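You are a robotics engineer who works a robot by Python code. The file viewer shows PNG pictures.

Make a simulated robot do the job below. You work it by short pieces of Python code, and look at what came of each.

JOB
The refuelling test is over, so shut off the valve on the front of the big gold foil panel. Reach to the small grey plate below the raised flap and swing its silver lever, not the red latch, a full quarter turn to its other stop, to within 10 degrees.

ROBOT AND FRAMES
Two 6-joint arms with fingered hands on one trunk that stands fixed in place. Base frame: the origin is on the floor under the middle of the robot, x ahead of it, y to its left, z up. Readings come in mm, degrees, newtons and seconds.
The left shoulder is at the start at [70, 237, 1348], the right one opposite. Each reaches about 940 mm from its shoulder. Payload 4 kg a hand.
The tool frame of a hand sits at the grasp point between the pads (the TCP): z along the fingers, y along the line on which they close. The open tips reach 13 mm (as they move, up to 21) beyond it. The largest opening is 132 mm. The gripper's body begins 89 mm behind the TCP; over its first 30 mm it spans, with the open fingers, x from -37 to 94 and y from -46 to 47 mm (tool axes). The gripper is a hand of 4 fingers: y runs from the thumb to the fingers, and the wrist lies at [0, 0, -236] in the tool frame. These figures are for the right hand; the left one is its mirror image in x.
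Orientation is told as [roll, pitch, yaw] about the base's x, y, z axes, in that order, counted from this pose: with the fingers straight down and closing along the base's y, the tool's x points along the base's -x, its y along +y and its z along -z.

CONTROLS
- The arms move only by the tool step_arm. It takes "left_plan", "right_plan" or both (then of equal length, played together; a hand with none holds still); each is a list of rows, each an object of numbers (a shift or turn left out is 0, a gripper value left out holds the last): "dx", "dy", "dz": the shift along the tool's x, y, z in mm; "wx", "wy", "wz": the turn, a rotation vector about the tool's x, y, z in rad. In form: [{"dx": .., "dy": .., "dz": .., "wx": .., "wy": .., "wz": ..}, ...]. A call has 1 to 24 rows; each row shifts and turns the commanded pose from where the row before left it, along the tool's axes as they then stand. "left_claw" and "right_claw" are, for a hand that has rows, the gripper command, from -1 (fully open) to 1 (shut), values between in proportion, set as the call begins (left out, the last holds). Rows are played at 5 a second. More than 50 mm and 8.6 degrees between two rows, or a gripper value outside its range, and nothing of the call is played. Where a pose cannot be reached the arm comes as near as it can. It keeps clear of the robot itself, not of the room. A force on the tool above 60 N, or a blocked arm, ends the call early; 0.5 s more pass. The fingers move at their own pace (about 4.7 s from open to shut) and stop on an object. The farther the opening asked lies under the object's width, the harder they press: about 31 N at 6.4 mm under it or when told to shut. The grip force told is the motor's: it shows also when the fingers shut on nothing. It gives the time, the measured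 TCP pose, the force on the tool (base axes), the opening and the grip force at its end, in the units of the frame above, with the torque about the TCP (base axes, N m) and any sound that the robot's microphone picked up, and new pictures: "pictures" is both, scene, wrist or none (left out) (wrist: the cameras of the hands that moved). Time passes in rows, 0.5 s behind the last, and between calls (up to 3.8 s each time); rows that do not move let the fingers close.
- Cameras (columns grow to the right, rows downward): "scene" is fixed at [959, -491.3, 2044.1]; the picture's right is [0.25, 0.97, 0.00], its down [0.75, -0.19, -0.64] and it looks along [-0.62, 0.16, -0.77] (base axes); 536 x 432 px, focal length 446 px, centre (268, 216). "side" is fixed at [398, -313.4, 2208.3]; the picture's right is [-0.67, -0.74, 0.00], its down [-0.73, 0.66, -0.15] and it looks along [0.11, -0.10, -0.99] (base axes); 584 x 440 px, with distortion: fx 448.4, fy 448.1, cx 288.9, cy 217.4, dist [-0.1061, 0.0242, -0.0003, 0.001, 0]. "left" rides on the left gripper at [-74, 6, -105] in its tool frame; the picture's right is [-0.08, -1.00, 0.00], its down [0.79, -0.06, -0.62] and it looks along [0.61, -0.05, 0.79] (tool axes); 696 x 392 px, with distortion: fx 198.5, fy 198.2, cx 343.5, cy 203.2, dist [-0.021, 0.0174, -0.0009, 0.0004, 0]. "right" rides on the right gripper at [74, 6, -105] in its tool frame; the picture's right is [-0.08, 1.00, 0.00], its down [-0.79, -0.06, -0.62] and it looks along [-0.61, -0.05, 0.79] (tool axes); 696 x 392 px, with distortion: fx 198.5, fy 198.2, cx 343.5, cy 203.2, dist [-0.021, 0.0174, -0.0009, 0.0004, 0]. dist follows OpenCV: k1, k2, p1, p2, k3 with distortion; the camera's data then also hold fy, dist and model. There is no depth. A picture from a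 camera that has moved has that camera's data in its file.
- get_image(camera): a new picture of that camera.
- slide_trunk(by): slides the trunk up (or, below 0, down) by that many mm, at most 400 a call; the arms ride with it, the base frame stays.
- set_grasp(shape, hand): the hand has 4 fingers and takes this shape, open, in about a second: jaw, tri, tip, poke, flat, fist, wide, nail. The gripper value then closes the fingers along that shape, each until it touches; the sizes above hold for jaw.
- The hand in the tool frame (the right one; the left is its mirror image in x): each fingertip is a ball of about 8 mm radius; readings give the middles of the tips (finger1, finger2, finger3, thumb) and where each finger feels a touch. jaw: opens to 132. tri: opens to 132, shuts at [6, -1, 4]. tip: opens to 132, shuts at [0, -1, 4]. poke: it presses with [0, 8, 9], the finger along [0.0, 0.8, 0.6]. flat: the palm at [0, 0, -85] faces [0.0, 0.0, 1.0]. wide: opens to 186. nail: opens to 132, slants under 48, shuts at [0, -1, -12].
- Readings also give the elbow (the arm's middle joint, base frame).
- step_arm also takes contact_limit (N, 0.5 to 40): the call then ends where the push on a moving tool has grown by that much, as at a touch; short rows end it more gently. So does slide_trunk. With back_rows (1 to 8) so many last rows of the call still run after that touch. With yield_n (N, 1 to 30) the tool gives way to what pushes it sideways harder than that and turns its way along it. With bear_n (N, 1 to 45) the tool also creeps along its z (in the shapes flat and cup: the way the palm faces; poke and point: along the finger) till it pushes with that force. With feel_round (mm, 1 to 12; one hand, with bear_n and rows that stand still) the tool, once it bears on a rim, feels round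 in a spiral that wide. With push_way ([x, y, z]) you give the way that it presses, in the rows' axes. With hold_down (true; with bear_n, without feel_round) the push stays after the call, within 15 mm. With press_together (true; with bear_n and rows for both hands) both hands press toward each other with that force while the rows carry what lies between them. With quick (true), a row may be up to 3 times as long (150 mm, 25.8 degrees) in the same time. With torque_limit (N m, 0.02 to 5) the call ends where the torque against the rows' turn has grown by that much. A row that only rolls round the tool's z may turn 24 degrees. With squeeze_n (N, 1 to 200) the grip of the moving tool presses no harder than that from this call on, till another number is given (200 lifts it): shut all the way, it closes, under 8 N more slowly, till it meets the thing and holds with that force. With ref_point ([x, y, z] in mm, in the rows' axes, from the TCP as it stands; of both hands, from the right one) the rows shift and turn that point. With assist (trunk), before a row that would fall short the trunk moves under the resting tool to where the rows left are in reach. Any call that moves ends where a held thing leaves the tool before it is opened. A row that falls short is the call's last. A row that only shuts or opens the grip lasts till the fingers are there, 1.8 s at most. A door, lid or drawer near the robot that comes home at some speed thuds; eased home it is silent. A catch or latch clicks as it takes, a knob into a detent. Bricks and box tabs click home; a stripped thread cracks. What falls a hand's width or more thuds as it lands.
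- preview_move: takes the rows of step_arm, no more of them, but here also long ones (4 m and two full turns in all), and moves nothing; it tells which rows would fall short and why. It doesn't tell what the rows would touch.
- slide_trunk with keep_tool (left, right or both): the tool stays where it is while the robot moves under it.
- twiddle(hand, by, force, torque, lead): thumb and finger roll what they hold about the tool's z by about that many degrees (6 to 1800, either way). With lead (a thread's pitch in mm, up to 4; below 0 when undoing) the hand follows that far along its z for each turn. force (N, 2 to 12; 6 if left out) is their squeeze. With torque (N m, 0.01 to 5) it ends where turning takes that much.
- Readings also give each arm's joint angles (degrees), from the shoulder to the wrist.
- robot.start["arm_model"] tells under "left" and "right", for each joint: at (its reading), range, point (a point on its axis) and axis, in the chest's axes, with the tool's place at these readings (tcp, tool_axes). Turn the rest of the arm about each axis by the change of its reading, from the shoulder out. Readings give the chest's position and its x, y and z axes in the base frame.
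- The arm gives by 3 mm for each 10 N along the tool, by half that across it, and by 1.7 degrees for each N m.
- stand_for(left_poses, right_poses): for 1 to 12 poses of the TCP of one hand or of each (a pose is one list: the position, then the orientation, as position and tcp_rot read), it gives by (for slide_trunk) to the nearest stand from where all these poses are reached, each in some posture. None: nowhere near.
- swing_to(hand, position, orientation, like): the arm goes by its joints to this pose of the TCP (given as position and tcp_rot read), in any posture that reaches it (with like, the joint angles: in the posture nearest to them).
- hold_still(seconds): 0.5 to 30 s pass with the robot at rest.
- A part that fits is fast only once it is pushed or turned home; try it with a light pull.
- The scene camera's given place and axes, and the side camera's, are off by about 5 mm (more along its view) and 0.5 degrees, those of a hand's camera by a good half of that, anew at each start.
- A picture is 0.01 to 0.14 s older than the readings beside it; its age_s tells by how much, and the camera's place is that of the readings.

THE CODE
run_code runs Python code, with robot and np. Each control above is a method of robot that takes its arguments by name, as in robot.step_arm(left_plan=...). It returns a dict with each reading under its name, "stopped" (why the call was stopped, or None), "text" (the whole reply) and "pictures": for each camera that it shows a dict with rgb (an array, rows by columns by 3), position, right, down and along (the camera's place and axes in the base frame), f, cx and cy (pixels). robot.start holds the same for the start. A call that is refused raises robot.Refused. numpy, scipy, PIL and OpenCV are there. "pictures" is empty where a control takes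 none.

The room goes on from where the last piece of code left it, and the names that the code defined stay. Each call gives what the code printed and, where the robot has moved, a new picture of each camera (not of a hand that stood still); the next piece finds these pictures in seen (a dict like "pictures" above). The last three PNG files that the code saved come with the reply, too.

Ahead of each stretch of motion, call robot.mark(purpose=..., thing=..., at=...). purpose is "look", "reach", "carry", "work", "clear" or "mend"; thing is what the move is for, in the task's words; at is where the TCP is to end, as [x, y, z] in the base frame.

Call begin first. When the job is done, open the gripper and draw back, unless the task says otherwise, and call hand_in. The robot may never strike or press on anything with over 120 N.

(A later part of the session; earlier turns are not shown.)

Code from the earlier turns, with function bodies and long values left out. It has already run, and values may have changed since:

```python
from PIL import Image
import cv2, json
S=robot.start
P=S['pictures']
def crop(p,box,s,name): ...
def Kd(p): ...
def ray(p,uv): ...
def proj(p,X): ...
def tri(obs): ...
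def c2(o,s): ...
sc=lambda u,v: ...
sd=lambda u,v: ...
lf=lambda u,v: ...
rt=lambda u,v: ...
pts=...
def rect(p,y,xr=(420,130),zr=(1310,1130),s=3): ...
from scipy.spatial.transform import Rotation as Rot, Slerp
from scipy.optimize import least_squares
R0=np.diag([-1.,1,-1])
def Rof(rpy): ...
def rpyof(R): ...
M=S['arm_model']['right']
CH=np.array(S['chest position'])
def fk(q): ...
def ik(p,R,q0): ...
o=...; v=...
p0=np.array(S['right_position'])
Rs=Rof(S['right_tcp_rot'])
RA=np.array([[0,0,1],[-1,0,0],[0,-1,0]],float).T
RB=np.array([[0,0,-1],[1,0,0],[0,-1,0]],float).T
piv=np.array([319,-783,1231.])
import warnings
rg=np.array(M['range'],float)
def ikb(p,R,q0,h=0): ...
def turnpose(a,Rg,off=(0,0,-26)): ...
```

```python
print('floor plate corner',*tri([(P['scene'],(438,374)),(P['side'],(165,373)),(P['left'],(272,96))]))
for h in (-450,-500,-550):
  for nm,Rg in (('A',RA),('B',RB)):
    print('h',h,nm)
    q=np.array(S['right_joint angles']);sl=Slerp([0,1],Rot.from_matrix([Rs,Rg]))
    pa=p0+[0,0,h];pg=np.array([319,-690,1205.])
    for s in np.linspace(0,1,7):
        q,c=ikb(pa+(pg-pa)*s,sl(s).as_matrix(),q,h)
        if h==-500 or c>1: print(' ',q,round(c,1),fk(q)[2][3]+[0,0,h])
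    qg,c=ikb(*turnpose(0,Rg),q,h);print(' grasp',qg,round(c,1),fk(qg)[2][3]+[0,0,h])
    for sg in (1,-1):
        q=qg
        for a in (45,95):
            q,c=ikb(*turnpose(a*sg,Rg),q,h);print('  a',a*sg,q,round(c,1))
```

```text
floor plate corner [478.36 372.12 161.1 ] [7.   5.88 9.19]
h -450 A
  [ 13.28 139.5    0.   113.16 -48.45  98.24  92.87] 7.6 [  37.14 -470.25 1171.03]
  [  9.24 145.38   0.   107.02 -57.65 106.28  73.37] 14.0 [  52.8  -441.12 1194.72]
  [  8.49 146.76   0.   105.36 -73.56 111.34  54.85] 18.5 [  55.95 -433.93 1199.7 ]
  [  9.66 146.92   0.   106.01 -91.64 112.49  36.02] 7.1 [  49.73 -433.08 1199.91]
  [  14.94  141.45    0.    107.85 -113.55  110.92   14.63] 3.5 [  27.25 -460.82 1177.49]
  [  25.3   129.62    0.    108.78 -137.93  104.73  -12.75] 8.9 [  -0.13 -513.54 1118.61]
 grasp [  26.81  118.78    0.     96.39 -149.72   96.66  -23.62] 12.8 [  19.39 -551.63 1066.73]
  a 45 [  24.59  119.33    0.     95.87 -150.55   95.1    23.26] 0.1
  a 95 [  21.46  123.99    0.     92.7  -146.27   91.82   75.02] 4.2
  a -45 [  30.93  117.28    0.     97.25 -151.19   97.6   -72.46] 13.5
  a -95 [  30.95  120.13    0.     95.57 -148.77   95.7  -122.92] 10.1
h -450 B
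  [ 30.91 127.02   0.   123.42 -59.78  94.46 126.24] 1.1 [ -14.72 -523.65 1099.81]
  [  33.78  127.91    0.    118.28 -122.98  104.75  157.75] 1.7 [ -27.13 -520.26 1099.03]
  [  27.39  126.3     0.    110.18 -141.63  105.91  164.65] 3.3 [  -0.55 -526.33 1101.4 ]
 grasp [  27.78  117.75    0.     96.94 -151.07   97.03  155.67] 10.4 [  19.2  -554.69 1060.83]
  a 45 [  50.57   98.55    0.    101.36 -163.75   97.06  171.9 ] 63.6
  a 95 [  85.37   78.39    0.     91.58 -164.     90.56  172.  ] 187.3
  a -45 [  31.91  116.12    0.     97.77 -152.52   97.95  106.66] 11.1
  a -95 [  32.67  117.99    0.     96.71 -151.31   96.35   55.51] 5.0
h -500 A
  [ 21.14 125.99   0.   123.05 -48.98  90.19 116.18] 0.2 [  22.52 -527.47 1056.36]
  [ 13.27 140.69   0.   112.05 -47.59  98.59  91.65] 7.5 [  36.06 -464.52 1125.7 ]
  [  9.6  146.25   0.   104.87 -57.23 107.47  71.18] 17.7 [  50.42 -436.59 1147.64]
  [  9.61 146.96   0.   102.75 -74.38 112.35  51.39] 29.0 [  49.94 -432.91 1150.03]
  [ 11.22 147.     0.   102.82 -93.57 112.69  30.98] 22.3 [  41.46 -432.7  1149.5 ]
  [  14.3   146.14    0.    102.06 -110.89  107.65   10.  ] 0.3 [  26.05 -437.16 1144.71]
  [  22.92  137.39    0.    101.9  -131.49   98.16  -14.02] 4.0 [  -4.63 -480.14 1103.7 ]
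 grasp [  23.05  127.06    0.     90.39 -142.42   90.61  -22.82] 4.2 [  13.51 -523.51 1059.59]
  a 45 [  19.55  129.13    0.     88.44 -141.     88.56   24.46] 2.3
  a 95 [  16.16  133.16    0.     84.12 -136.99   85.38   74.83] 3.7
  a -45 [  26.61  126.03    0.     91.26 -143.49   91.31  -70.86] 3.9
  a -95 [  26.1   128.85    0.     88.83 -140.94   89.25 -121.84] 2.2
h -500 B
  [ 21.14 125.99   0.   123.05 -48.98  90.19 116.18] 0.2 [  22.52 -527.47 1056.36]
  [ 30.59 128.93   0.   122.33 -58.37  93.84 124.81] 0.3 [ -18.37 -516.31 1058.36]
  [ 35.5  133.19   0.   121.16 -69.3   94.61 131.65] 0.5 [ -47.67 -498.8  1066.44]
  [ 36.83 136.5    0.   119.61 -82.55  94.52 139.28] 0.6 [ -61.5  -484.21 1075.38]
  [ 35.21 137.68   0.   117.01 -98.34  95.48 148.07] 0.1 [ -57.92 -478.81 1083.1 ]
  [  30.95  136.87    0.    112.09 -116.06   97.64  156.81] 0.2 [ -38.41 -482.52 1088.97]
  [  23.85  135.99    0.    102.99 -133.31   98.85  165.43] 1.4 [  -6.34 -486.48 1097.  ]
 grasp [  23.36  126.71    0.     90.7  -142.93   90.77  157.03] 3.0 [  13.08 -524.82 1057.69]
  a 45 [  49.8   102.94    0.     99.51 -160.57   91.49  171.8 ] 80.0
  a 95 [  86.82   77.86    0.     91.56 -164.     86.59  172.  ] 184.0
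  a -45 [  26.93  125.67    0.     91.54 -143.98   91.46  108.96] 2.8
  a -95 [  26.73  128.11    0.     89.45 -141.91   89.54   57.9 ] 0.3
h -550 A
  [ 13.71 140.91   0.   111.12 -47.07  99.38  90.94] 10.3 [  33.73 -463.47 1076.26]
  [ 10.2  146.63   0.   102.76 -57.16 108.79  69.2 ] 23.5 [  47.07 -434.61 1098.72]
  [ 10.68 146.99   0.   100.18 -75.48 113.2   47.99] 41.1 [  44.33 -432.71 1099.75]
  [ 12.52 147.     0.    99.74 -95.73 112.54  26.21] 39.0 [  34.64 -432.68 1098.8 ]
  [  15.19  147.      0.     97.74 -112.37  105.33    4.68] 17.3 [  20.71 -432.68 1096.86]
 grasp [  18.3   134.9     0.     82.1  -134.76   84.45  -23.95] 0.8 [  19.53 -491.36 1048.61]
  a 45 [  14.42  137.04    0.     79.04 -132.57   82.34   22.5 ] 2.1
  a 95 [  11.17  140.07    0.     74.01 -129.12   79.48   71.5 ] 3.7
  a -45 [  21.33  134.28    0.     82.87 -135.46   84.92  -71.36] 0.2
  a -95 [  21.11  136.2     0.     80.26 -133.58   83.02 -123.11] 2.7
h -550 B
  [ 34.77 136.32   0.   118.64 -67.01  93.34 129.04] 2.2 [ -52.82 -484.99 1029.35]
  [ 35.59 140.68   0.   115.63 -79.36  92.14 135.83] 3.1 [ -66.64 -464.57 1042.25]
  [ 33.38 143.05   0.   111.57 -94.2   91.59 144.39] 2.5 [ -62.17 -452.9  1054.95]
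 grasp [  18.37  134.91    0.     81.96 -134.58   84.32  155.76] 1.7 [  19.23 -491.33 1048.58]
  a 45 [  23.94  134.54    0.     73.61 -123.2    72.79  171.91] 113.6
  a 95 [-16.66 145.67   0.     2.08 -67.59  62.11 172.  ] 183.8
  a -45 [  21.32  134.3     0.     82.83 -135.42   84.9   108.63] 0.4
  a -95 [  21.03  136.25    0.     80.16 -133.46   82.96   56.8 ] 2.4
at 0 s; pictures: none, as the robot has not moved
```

```python
idx=[0,1,3,4,5,6]
def ikb(p,R,q0,h=0):
    def f(x):
        q=np.zeros(7);q[idx]=x
        a,b,_=fk(q);return np.r_[a+[0,0,h]-p,300*Rot.from_matrix(b@R.T).as_rotvec()]
    r=least_squares(f,np.array(q0,float)[idx]);q=np.zeros(7);q[idx]=r.x;return q,np.sqrt(2*r.cost)
def rows_from(p,R,poses):
    out=[]
    for pn,Rn in poses:
        d=R.T@(pn-p);w=Rot.from_matrix(R.T@Rn).as_rotvec()
        out.append(dict(zip(('dx','dy','dz','wx','wy','wz'),map(float,np.r_[d,w]))));p,R=pn,Rn
    return out
def cur(r): return np.array(r['right_position']),Rof(r['right_tcp_rot'])
pg=np.array([319,-715,1207.])
robot.mark(purpose='reach',thing='silver lever',at=[319,-715,1207])
r=robot.slide_trunk(by=-400)
print(r['stopped'])
if not r['stopped']:
    r=robot.slide_trunk(by=-100)
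print(r['text'])
h=r['chest position'][2]-CH[2]
qa=np.array(r['right_joint angles']);qb,c=ikb(pg,RA,[23,135,0,100,-133,97,-15],h);print(qb,c)
pa,Ra=cur(r);qa,_=ikb(pa,Ra,qa,h)
N=22
w=np.minimum(1,np.minimum(np.arange(1,N+1),np.arange(N,0,-1))/3.5);ss=np.cumsum(w)/w.sum()
poses=[]
for s in ss:
    a,b,_=fk(qa+(qb-qa)*s);poses.append((a+[0,0,h],Rot.from_matrix(b).as_matrix()))
rows=rows_from(pa,Ra,poses)
for (a,b),x in zip(poses,rows):
    v=np.array(list(x.values()));print(a,round(np.linalg.norm(v[:3]),1),round(np.degrees(np.linalg.norm(v[3:])),1))
print(robot.preview_move(right_plan=rows)['text'])
```

```text
None
t: 6.8
left_position: [665.8, -34.4, 861.8]
left_tcp_rot: [0.1, 0.1, 0.0]
left_force: [1.0, 0.4, -0.5]
left_ft_torque: [0.03, -0.03, -0.01]
left_gripper_width: 131.8
left_finger_force: 0.0
left_shape: jaw
left_fingertips: [[-22.9, 74.0, 5.4], [0.1, 74.4, 4.9], [23.1, 74.3, 5.3], [0.4, -75.8, 3.3]]
left_joint angles: [111.7, -22.7, 0.0, 2.0, 8.9, -112.1, 114.6]
left_elbow: [369.0, 100.8, 997.0]
right_position: [338.6, -397.5, 842.9]
right_tcp_rot: [0.0, 0.0, 0.0]
right_force: [0.3, 0.6, -0.3]
right_ft_torque: [0.02, -0.02, -0.03]
right_gripper_width: 131.8
right_finger_force: 0.2
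right_shape: jaw
right_fingertips: [[23.6, 73.6, 4.7], [0.0, 74.1, 5.2], [-22.4, 73.2, 4.8], [0.0, -75.6, 3.8]]
right_joint angles: [21.6, 125.9, 0.0, 123.0, -48.9, 90.7, 116.2]
right_elbow: [19.5, -524.9, 1053.5]
trunk travel left (down, up): [-330.0, 610.0]
chest position: [-0.2, 0.1, 848.5]
chest axes: [[1.0, -0.0002, -0.0001], [0.0002, 1.0, 0.0004], [0.0001, -0.0004, 1.0]]
[  23.84  133.21    0.     99.83 -136.37   97.15  -17.1 ] 1.513978324383163e-10
[ 341.77 -403.7   844.76] 7.2 2.2
[ 347.9  -416.16  848.92] 14.5 4.3
[ 356.54 -434.98  856.22] 22.0 6.4
[ 365.68 -457.    866.34] 25.9 7.4
[ 373.73 -478.97  878.13] 26.2 7.4
[ 380.57 -500.75  891.54] 26.5 7.3
[ 386.13 -522.2   906.49] 26.7 7.3
[ 390.33 -543.18  922.89] 27.0 7.2
[ 393.12 -563.55  940.66] 27.2 7.2
[ 394.46 -583.17  959.67] 27.4 7.2
[ 394.3  -601.9   979.83] 27.5 7.1
[ 392.65 -619.61 1000.99] 27.7 7.1
[ 389.49 -636.19 1023.03] 27.8 7.1
[ 384.85 -651.52 1045.82] 27.8 7.1
[ 378.75 -665.48 1069.2 ] 27.9 7.1
[ 371.24 -677.99 1093.03] 27.9 7.1
[ 362.38 -688.95 1117.17] 27.9 7.1
[ 352.24 -698.28 1141.46] 27.9 7.2
[ 340.91 -705.94 1165.76] 27.9 7.2
[ 330.33 -711.12 1186.48] 23.8 6.2
[ 322.85 -713.85 1200.19] 15.9 4.1
[ 319. -715. 1207.] 7.9 2.1
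every row is in reach
right fingertips at the last pose, as now bent (base frame): [[246.0, -720.0, 1230.0], [246.0, -720.0, 1207.0], [246.0, -720.0, 1184.0], [395.0, -719.0, 1207.0]]
at 7 s; pictures: scene, right, left, side
```

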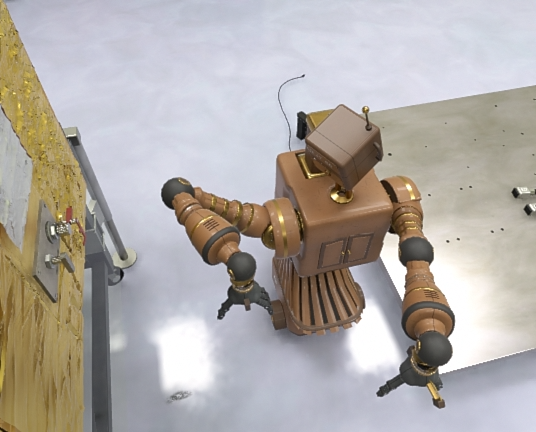

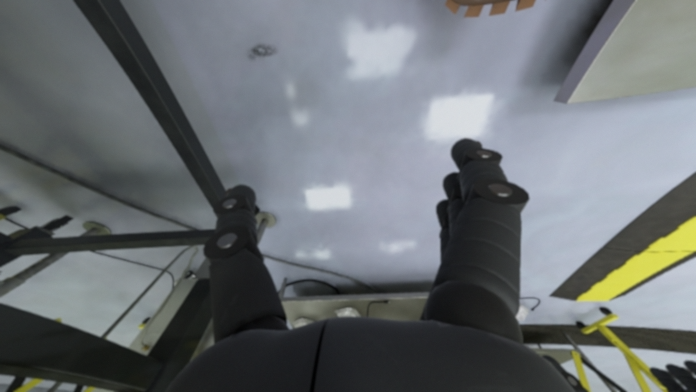

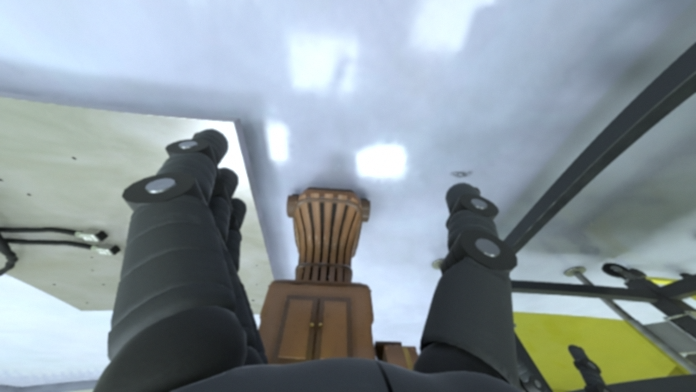

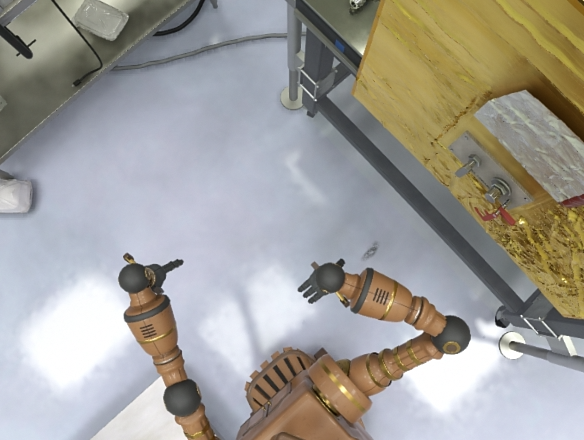

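```python
robot.mark(purpose='reach',thing='silver lever',at=[319,-715,1207])
r=robot.step_arm(right_plan=rows,right_claw=0.3,pictures='both')
print(r['text'])
W1=r['pictures']['right'];print({a:b for a,b in W1.items() if a!='rgb'})
crop(W1,(220,40,480,240),4,'a.png')
Image.fromarray(np.vstack([rect(W1,-823,s=3),rect(W1,-780,s=3)])).save('b.png')
```

```text
t: 12.7
left_position: [667.3, -33.6, 860.7]
left_tcp_rot: [0.1, 0.2, 0.0]
left_force: [0.2, 0.2, -0.6]
left_ft_torque: [-0.02, 0.03, 0.0]
left_gripper_width: 131.8
left_finger_force: 0.0
left_shape: jaw
left_fingertips: [[-22.9, 74.0, 5.4], [0.1, 74.4, 4.9], [23.1, 74.3, 5.3], [0.4, -75.8, 3.3]]
left_joint angles: [111.2, -22.7, 0.0, 2.7, 8.7, -112.4, 114.6]
left_elbow: [366.6, 100.4, 995.6]
right_position: [325.3, -713.5, 1208.1]
right_tcp_rot: [26.6, 89.7, 116.6]
right_force: [0.3, -1.2, 0.3]
right_ft_torque: [0.03, 0.01, -0.05]
right_gripper_width: 46.9
right_finger_force: 0.2
right_shape: jaw
right_fingertips: [[23.5, 31.1, 4.7], [0.4, 31.5, 4.9], [-23.1, 30.8, 5.2], [0.6, -31.8, 2.8]]
right_joint angles: [22.6, 134.4, 0.0, 98.9, -134.9, 96.3, -16.4]
right_elbow: [2.1, -493.6, 1091.3]
right joints allow a turn about the tool's z of: [180.0, -150.0]
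trunk travel left (down, up): [-330.0, 610.0]
chest position: [-0.0, 0.4, 848.5]
chest axes: [[1.0, 0.0, -0.0008], [0.0, 1.0, 0.0], [0.0008, 0.0, 1.0]]
{'position': array([ 319.2, -607.6, 1281.2]), 'right': array([-1.  , -0.  , -0.08]), 'down': array([ 0.06,  0.62, -0.78]), 'along': array([ 0.05, -0.78, -0.62]), 'f': 198.5, 'cx': 343.5, 'cy': 203.2, 'fy': 198.2, 'dist': array([-0.02,  0.02, -0.  ,  0.  ,  0.  ]), 'model': 'radial', 'age_s': 0.037}
at 13 s; pictures: scene, right, side, a.png, b.png
```

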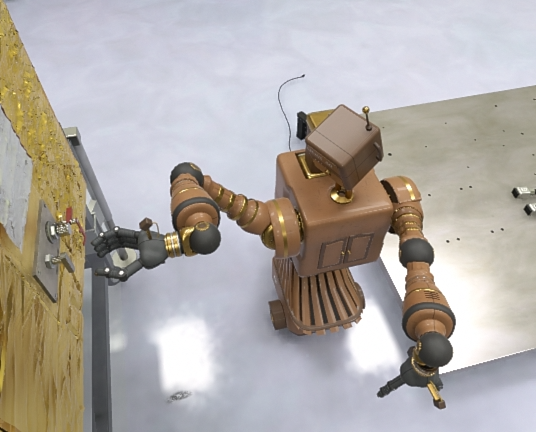

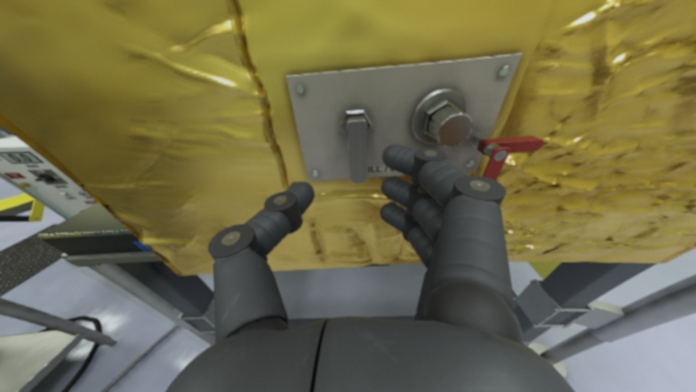

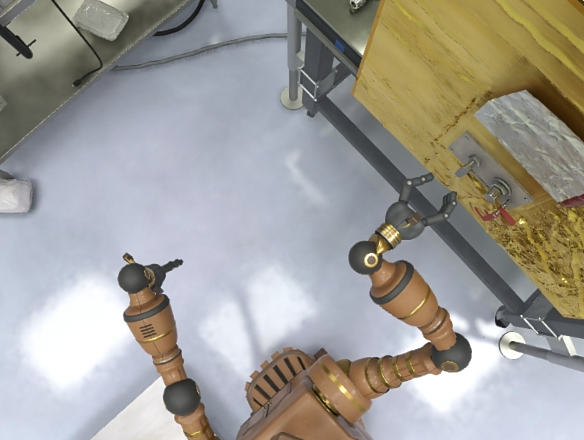

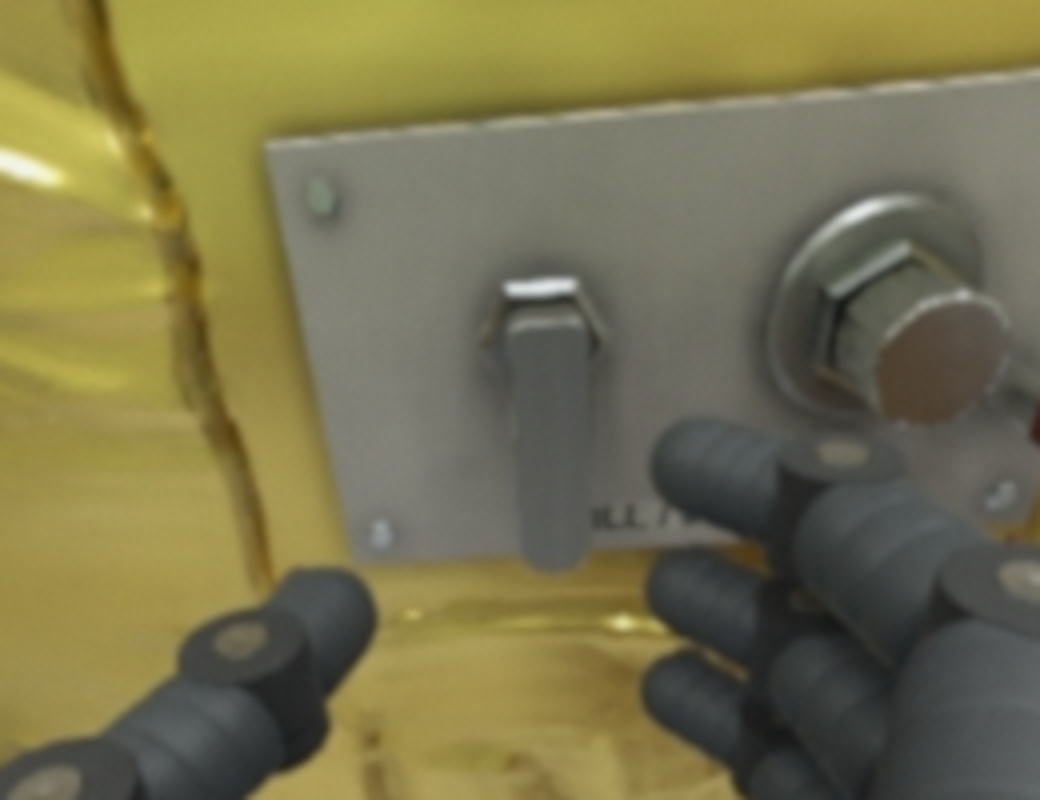

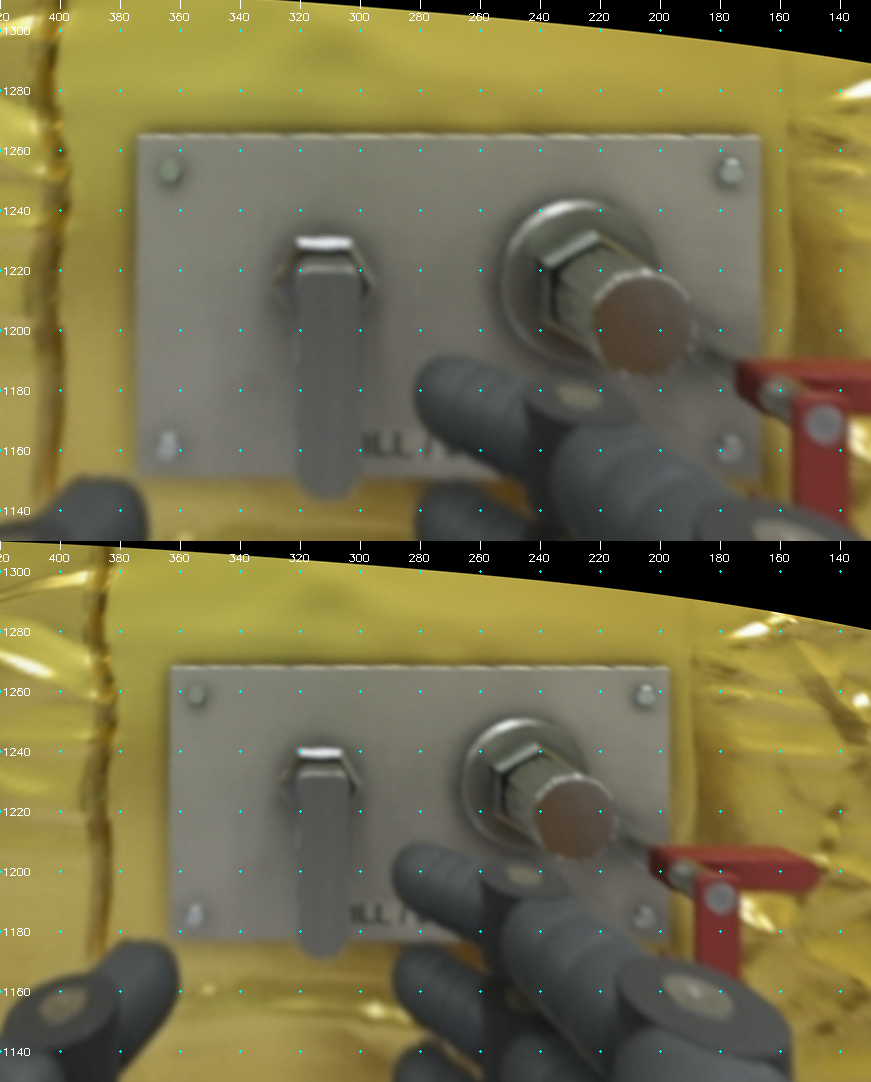

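```python
g=robot.get_image(camera='right');print(g['text']);print(g.keys())
W1b=g['pictures']['right'];print(W1b['position'],seen['right']['position'])
pv=robot.preview_move(right_plan=[{'dx':0}]);print(pv)
p1,R1=cur(r);print(np.round(R1,4).tolist())
tips=p1+np.array(r['right_fingertips'])@R1.T
from PIL import ImageDraw
def cropm(p,box,s,X):
    im=Image.fromarray(p['rgb']).crop(box);im=im.resize((im.width*s,im.height*s),Image.BICUBIC);d=ImageDraw.Draw(im)
    for Xi,(u,v) in zip(X,proj(p,X)):
        rad=8*p['f']/((Xi-p['position'])@p['along'])*s
        u=(u-box[0]+.5)*s;v=(v-box[1]+.5)*s;d.ellipse([u-rad,v-rad,u+rad,v+rad],outline=(0,255,0))
    return im
cropm(seen['scene'],(25,195,135,310),8,tips).save('a.png')
cropm(seen['side'],(405,120,535,235),8,tips).save('b.png')
cropm(W1b,(260,40,540,240),4,tips).save('c.png')
V1=dict(seen)
```

```text
taken
dict_keys(['stopped', 'text', 'taken', 'pictures'])
[ 319.2 -607.6 1281.2] [ 319.2 -607.6 1281.2]
{'stopped': None, 'text': 'every row is in reach\nright fingertips at the last pose, as now bent (base frame): [[289.0, -720.0, 1230.0], [289.0, -720.0, 1207.0], [289.0, -720.0, 1184.0], [352.0, -718.0, 1207.0]]', 'every row is in reach': '', 'right fingertips at the last pose, as now bent (base frame)': [[289.0, -720.0, 1230.0], [289.0, -720.0, 1207.0], [289.0, -720.0, 1184.0], [352.0, -718.0, 1207.0]], 'pictures': {}}
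[[0.0023, -1.0, -0.0], [-0.0047, -0.0, -1.0], [1.0, 0.0023, -0.0047]]
at 13 s; pictures: scene, side, a.png, b.png, c.png
```

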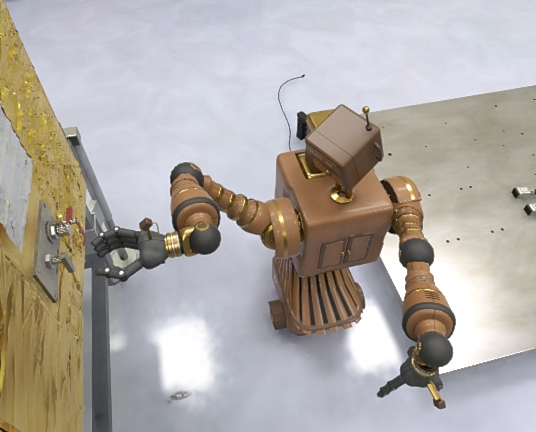

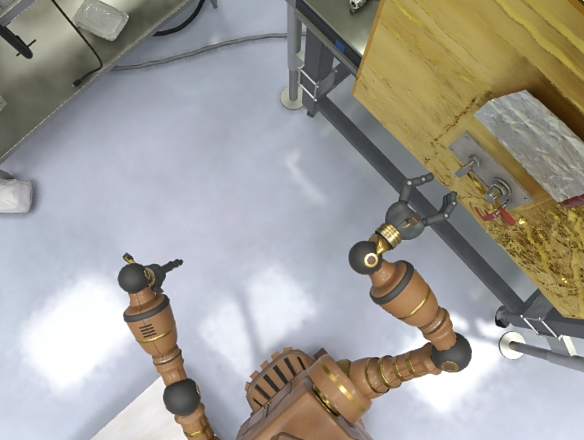

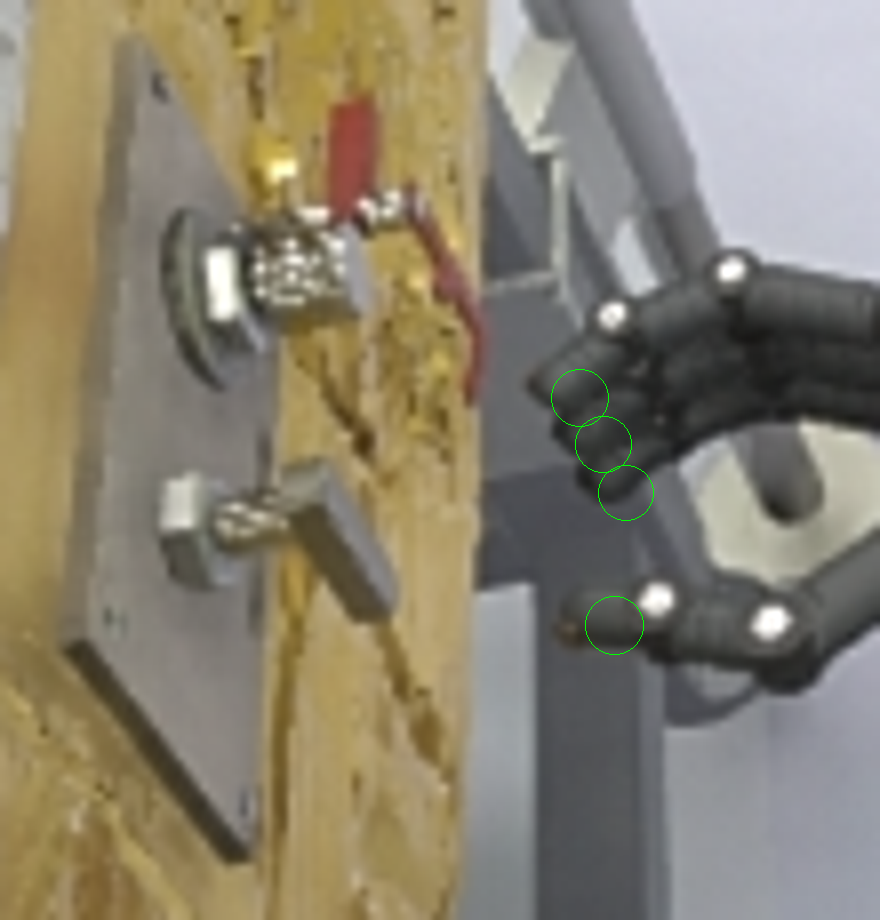

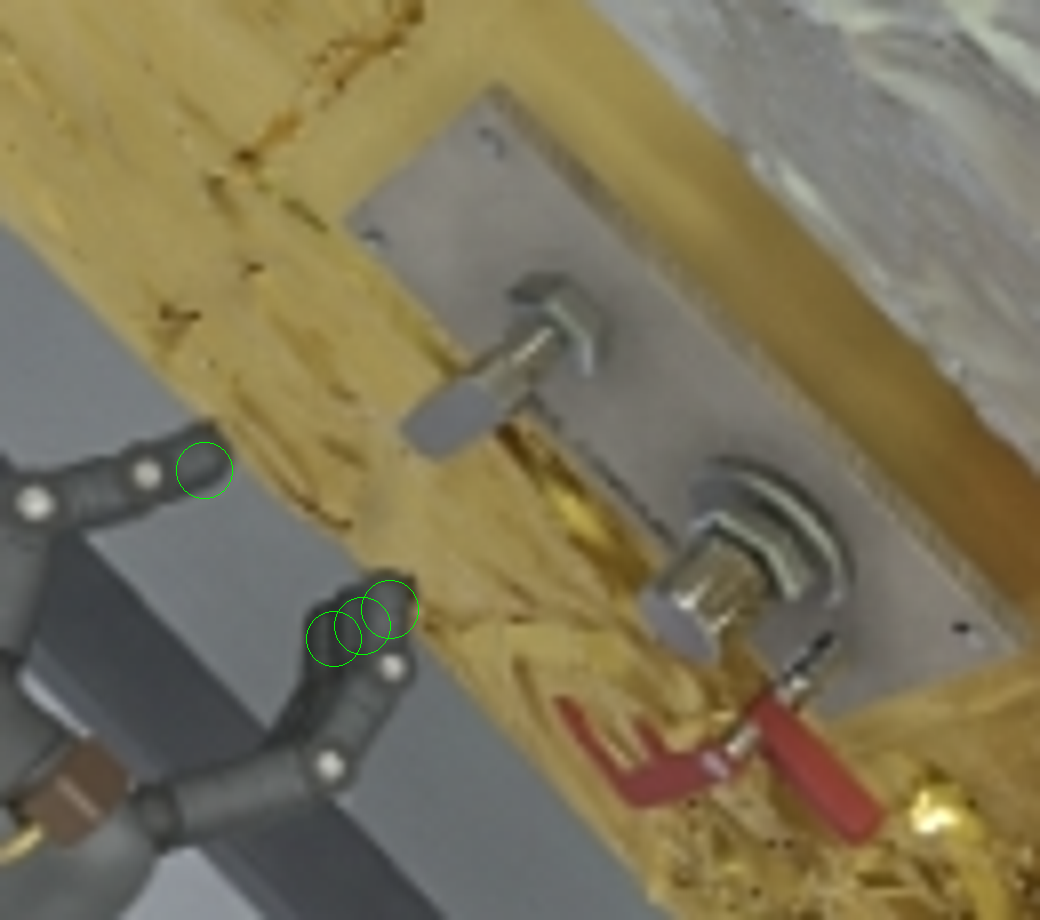

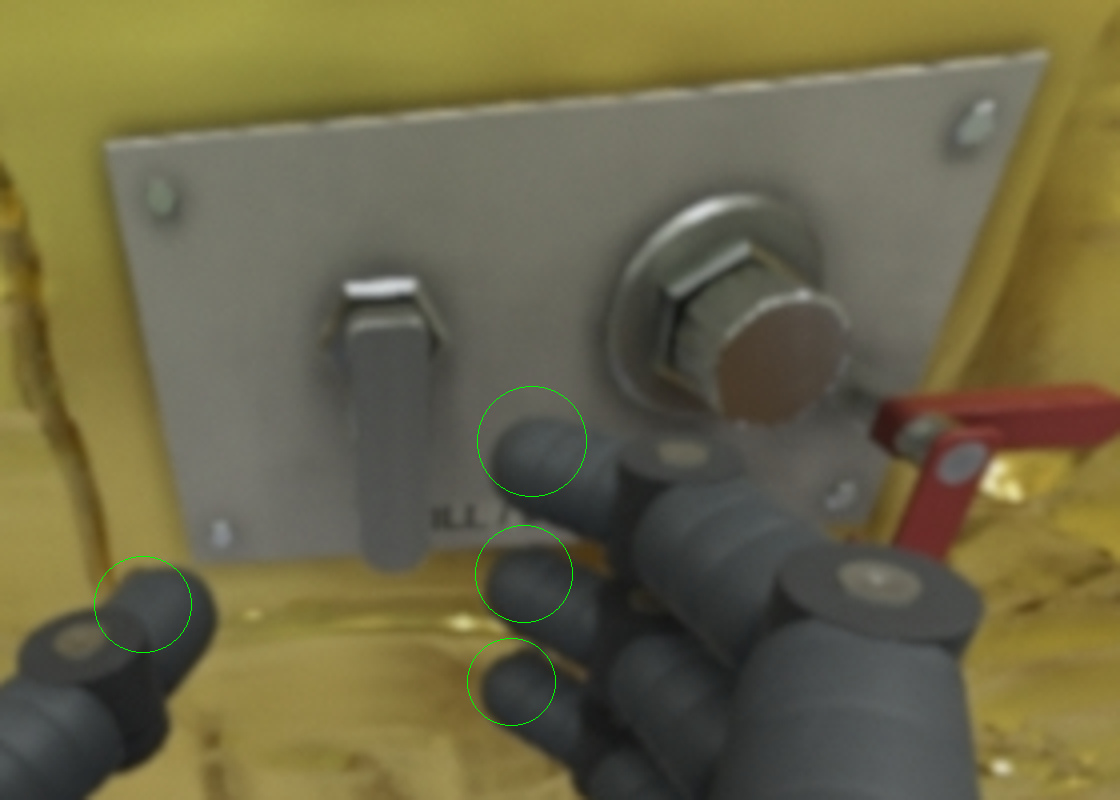

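```python
print(fk(np.array(r['right_joint angles']))[0]+[0,0,h])
wc=c2((260,40),4);s2=c2((25,195),8);d2=c2((405,120),8)
cams={'sc':P['scene'],'sd':P['side'],'lf':P['left'],'r0':P['right'],'w':W1b}
grp={'sc':0,'sd':1,'lf':2,'r0':3,'w':3}
def adj(p,e):
    Rc=np.array([p['right'],p['down'],p['along']]).T;q=dict(p)
    q['position']=p['position']+Rc@e[:3];Rn=Rc@Rot.from_rotvec(np.radians(e[3:])).as_matrix()
    q['right'],q['down'],q['along']=Rn.T;return q
F={'ctf':{'sc':sc(207,720)[1],'sd':sd(247,137)[1],'w':wc(105,148)},
'ctb':{'sc':sc(262,115)[1],'sd':sd(778,692)[1],'lf':lf(583,708)[1],'w':wc(1048,54)},
'cbf':{'sc':sc(372,937)[1],'sd':sd(105,265)[1],'lf':lf(785,88)[1],'r0':rt(527,612)[1],'w':wc(196,565)},
'stb':{'sc':sc(285,165)[1],'sd':sd(722,670)[1],'lf':lf(550,660)[1],'w':wc(977,123)},
'stf':{'sc':sc(237,700)[1],'sd':sd(248,183)[1],'w':wc(160,197)},
'sbf':{'sc':sc(367,885)[1],'sd':sd(132,276)[1],'lf':lf(785,133)[1],'r0':rt(440,590)[1],'w':wc(220,533)},
'cap':{'sc':sc(475,350)[1],'sd':sd(435,665)[1],'lf':lf(435,472)[1],'w':wc(782,360)},
'ltop':{'sc':sc(445,560)[1],'sd':sd(243,432)[1],'lf':lf(770,425)[1],'w':wc(386,324)},
'lbot':{'sc':sc(512,685)[1],'sd':sd(175,487)[1],'r0':rt(335,365)[1],'w':wc(393,572)},
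'lpv':{'sc':sc(537,285)[1],'sd':sd(476,806)[1],'lf':lf(238,450)[1],'w':wc(962,462)}}
T_={0:{'sc':s2(560,388),'sd':d2(388,597),'w':wc(541,463)},1:{'w':wc(533,590)},2:{'sc':s2(605,482),'w':wc(521,691)},3:{'sc':s2(590,622),'sd':d2(200,455),'w':wc(170,612)}}
names=list(F);X0=np.array([tri([(cams[c],uv) for c,uv in F[n].items()])[0] for n in names])
sig=np.array([[4,4,7,.4,.4,.4]]*2+[[2.5,2.5,3,.35,.35,.35]]*2)
def res(x):
    E=x[:24].reshape(4,6);X=x[24:].reshape(-1,3);C={k:adj(p,E[grp[k]]) for k,p in cams.items()}
    o=[(E/sig).ravel()]
    for n,Xi in zip(names,X):
        for c,uv in F[n].items(): o.append((proj(C[c],Xi)[0]-uv)/{'lf':1.5,'r0':2}.get(c,.6))
    for i,ob in T_.items():
        for c,uv in ob.items(): o.append((proj(C[c],tips[i])[0]-uv)/(2 if c=='w' else 1))
    return np.concatenate(o)
ba=least_squares(res,np.r_[np.zeros(24),X0.ravel()]);print(ba.cost);E=ba.x[:24].reshape(4,6);print(E)
XF=dict(zip(names,ba.x[24:].reshape(-1,3)))
for n in names: print(n,XF[n])
C={k:adj(p,E[grp[k]]) for k,p in cams.items()}
yp=np.mean([XF[n][1] for n in ('ctf','ctb','cbf')]);yl=(XF['ltop'][1]+XF['lbot'][1])/2;print(yp,yl)
Image.fromarray(np.vstack([np.hstack([rect(C[k],y,(360,200),(1270,1160),3) for k in ('w','sc','sd')]) for y in (yp,yp+10,yl)])).save('a.png')
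```

```text
[ 324.25 -714.22 1208.52]
12.024790090062996
[[ 1.52  0.79 -0.68 -0.02  0.2  -0.37]
 [ 0.7   1.32  1.24 -0.18  0.01 -0.02]
 [-0.24 -0.12  1.58  0.12 -0.4  -0.05]
 [-2.11 -1.31 -5.18  0.09 -0.18 -0.38]]
ctf [ 378.29 -824.17 1268.44]
ctb [ 167.95 -823.79 1269.56]
cbf [ 377.46 -823.42 1153.67]
stb [ 179.32 -820.91 1258.59]
stf [ 366.95 -821.11 1257.9 ]
sbf [ 367.66 -821.53 1165.35]
cap [ 230.67 -777.72 1223.42]
ltop [ 315.48 -778.6  1236.43]
lbot [ 315.11 -781.2  1173.12]
lpv [ 190.29 -767.89 1201.54]
-823.7908879647189 -779.9004745292962
at 13 s; pictures: a.png
```

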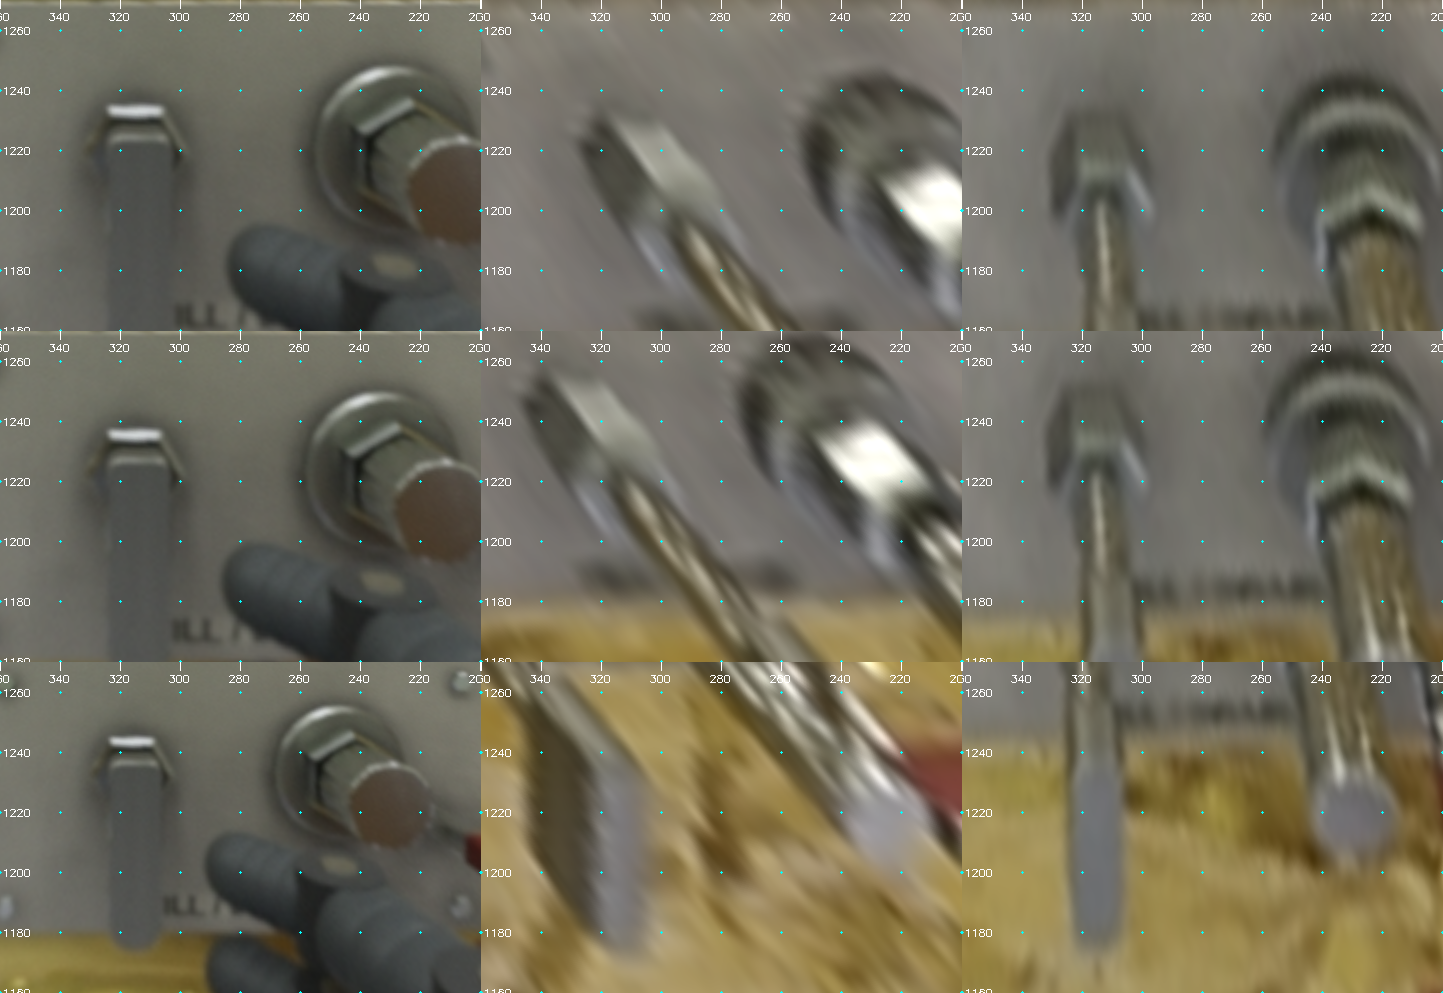

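```python
piv=np.array([315.3,-782.5,1222.])
pgr=piv+[0,0,-15]
robot.mark(purpose='reach',thing='silver lever',at=pgr.tolist())
d=pgr-p1+[1,0,0]
poses=[(p1+d*[min(1,s*1.5),s,min(1,s*1.5)],R1) for s in (.15,.4,.65,.85,.96,1)]
rows=rows_from(p1,R1,poses)
print(robot.preview_move(right_plan=rows)['text'])
r=robot.step_arm(right_plan=rows,right_claw=0.42,contact_limit=8,pictures='both')
def show(r):
    print('stopped:',r['stopped']);print('\n'.join(l for l in r['text'].split('\n') if not l.startswith(('left_','trunk','chest a'))))
show(r)
def pics(V):
    crop(V['scene'],(25,195,135,310),7,'a.png');crop(V['side'],(405,120,535,235),7,'b.png');crop(V['right'],(220,70,500,290),4,'c.png')
V=dict(r['pictures']);V['side']=robot.get_image(camera='side')['pictures']['side'];pics(V)
```

```text
every row is in reach
right fingertips at the last pose, as now bent (base frame): [[280.0, -789.0, 1229.0], [280.0, -789.0, 1206.0], [280.0, -789.0, 1183.0], [343.0, -787.0, 1206.0]]
stopped: None
t: 16.9
right_position: [311.4, -783.3, 1204.5]
right_tcp_rot: [14.6, 89.8, 104.6]
right_force: [0.2, 0.3, -0.5]
right_ft_torque: [0.03, -0.02, -0.01]
right_gripper_width: 39.0
right_finger_force: 0.0
right_shape: jaw
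right_fingertips: [[22.9, 27.9, 5.1], [0.4, 27.3, 4.7], [-22.9, 27.2, 4.5], [0.3, -28.9, 3.2]]
right_joint angles: [26.1, 124.9, 0.0, 91.8, -144.8, 91.5, -25.2]
right_elbow: [7.0, -530.7, 1045.2]
right joints allow a turn about the tool's z of: [190.0, -140.0]
chest position: [-0.0, 0.4, 848.5]
at 17 s; pictures: scene, right, side, a.png, b.png, c.png
```

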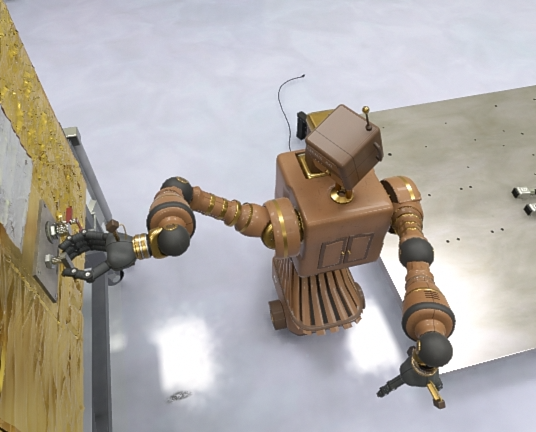

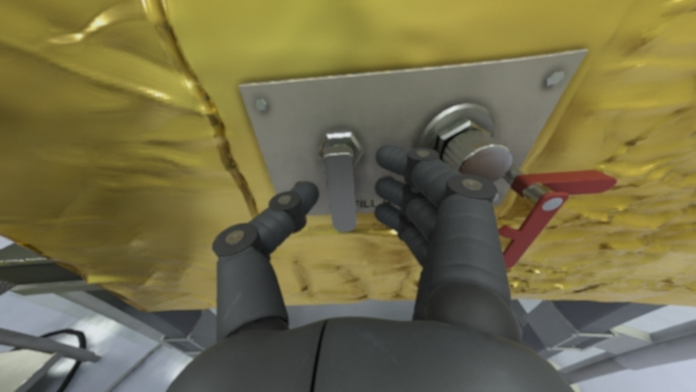

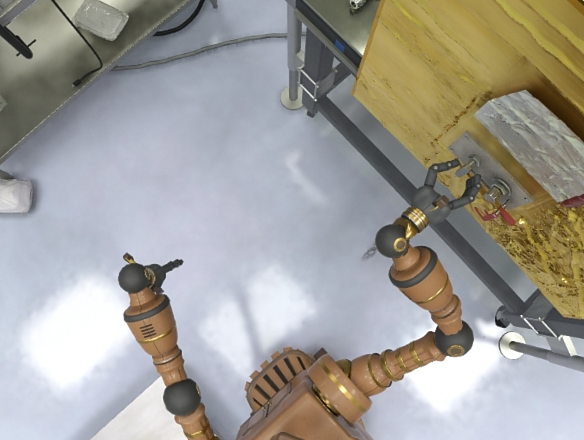

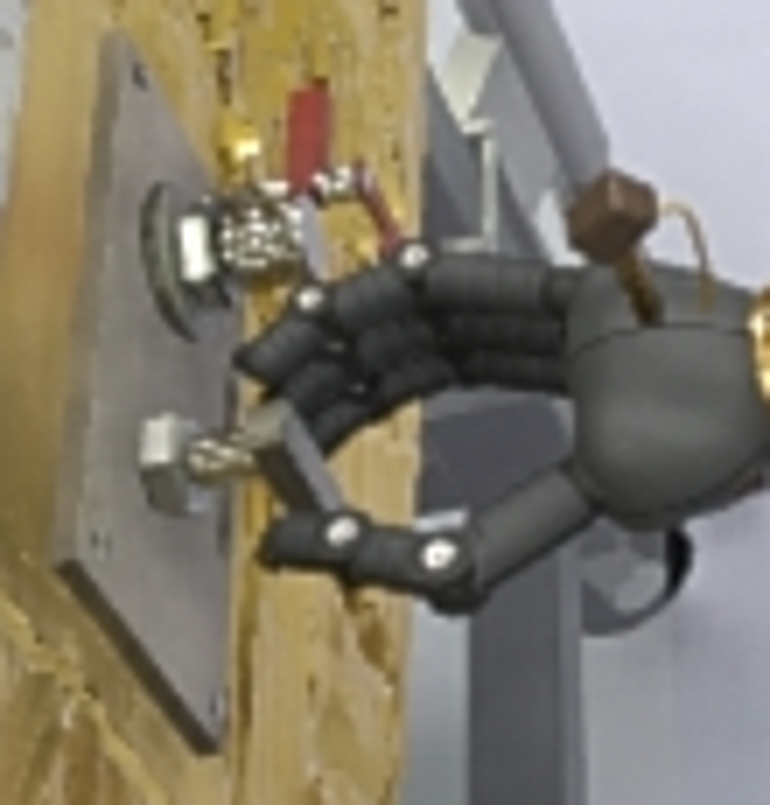

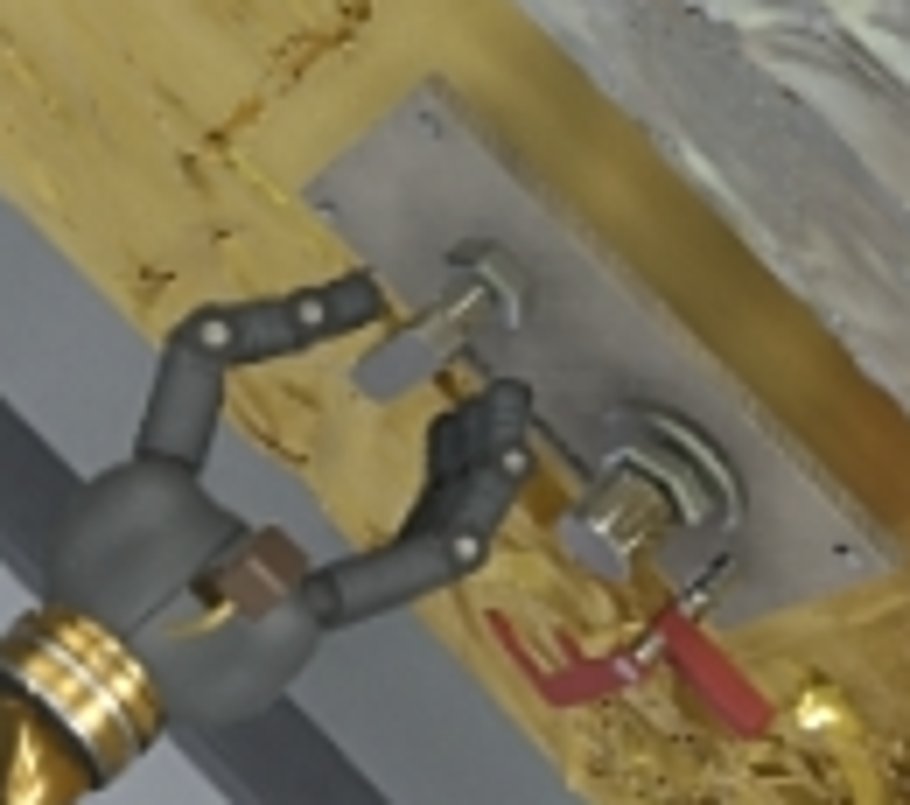

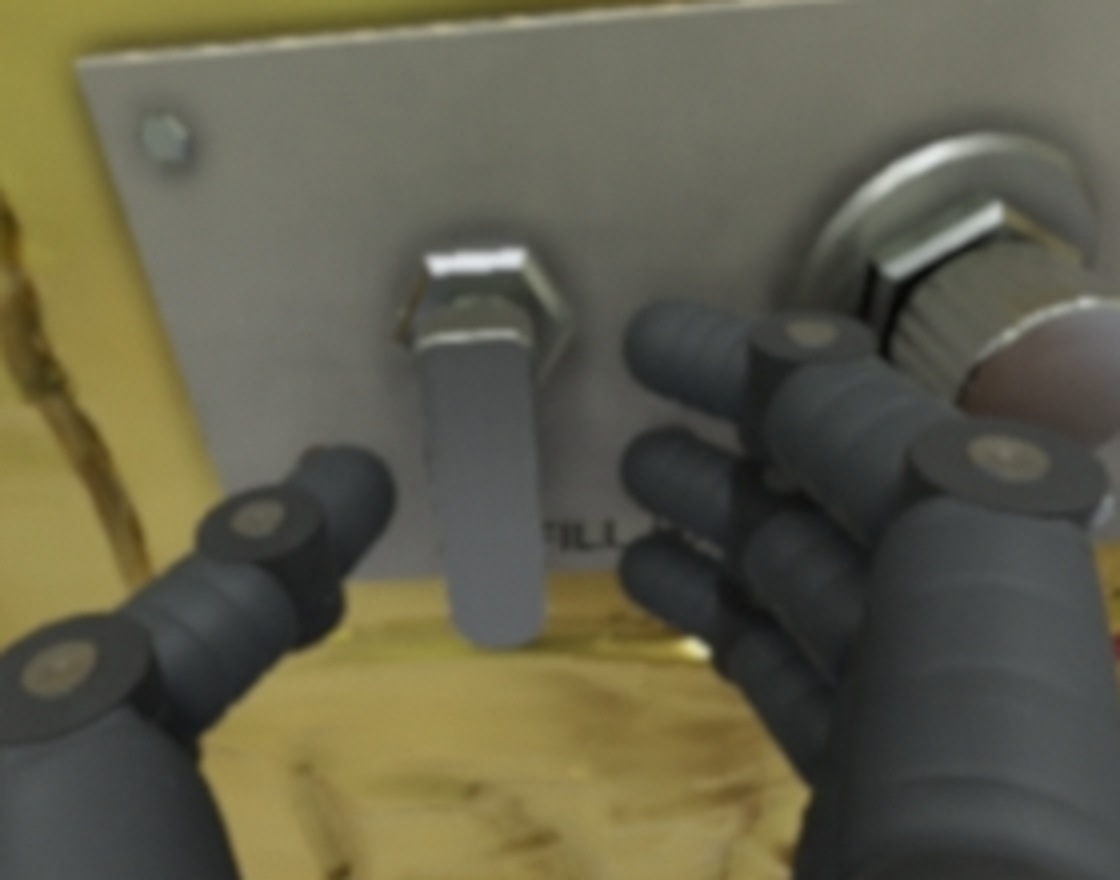

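```python
W2=V['right'];w2=c2((220,70),4)
cams['w2']=W2;grp['w2']=3
F['ctf']['w2']=w2(78,68);F['stf']['w2']=w2(162,138);F['ltop']['w2']=w2(473,340);F['lbot']['w2']=w2(500,648);F['lpv']['w2']=(552.5,204);F['ctb']['w2']=(587,49);F['stb']['w2']=(557,77)
ba=least_squares(res,ba.x);print(ba.cost);E=ba.x[:24].reshape(4,6);print(E)
XF=dict(zip(names,ba.x[24:].reshape(-1,3)))
for n in names: print(n,XF[n])
C={k:adj(p,E[grp[k]]) for k,p in cams.items()}
yp=np.mean([XF[n][1] for n in ('ctf','ctb','cbf')]);yl=(XF['ltop'][1]+XF['lbot'][1])/2;print(yp,yl)
Image.fromarray(np.hstack([rect(C['w2'],y,(360,270),(1270,1160),5) for y in (yp,yp+10,yl)])).save('a.png')
```

```text
17.376289640612523
[[ 1.84  0.9   0.05  0.04  0.14 -0.48]
 [ 0.67  1.15  1.63 -0.22  0.04 -0.17]
 [-0.2  -0.09  1.62  0.06 -0.38 -0.08]
 [-1.53 -0.48 -4.26  0.47 -0.29 -0.6 ]]
ctf [ 378.84 -823.88 1268.84]
ctb [ 168.7  -824.76 1270.41]
cbf [ 377.44 -823.59 1154.15]
stb [ 179.73 -821.32 1259.13]
stf [ 367.37 -821.04 1258.14]
sbf [ 367.67 -821.7  1165.82]
cap [ 230.88 -778.23 1223.68]
ltop [ 315.35 -779.29 1236.64]
lbot [ 315.52 -780.87 1173.8 ]
lpv [ 190.59 -768.67 1201.87]
-824.0744005075089 -780.077459365282
at 17 s; pictures: a.png
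```

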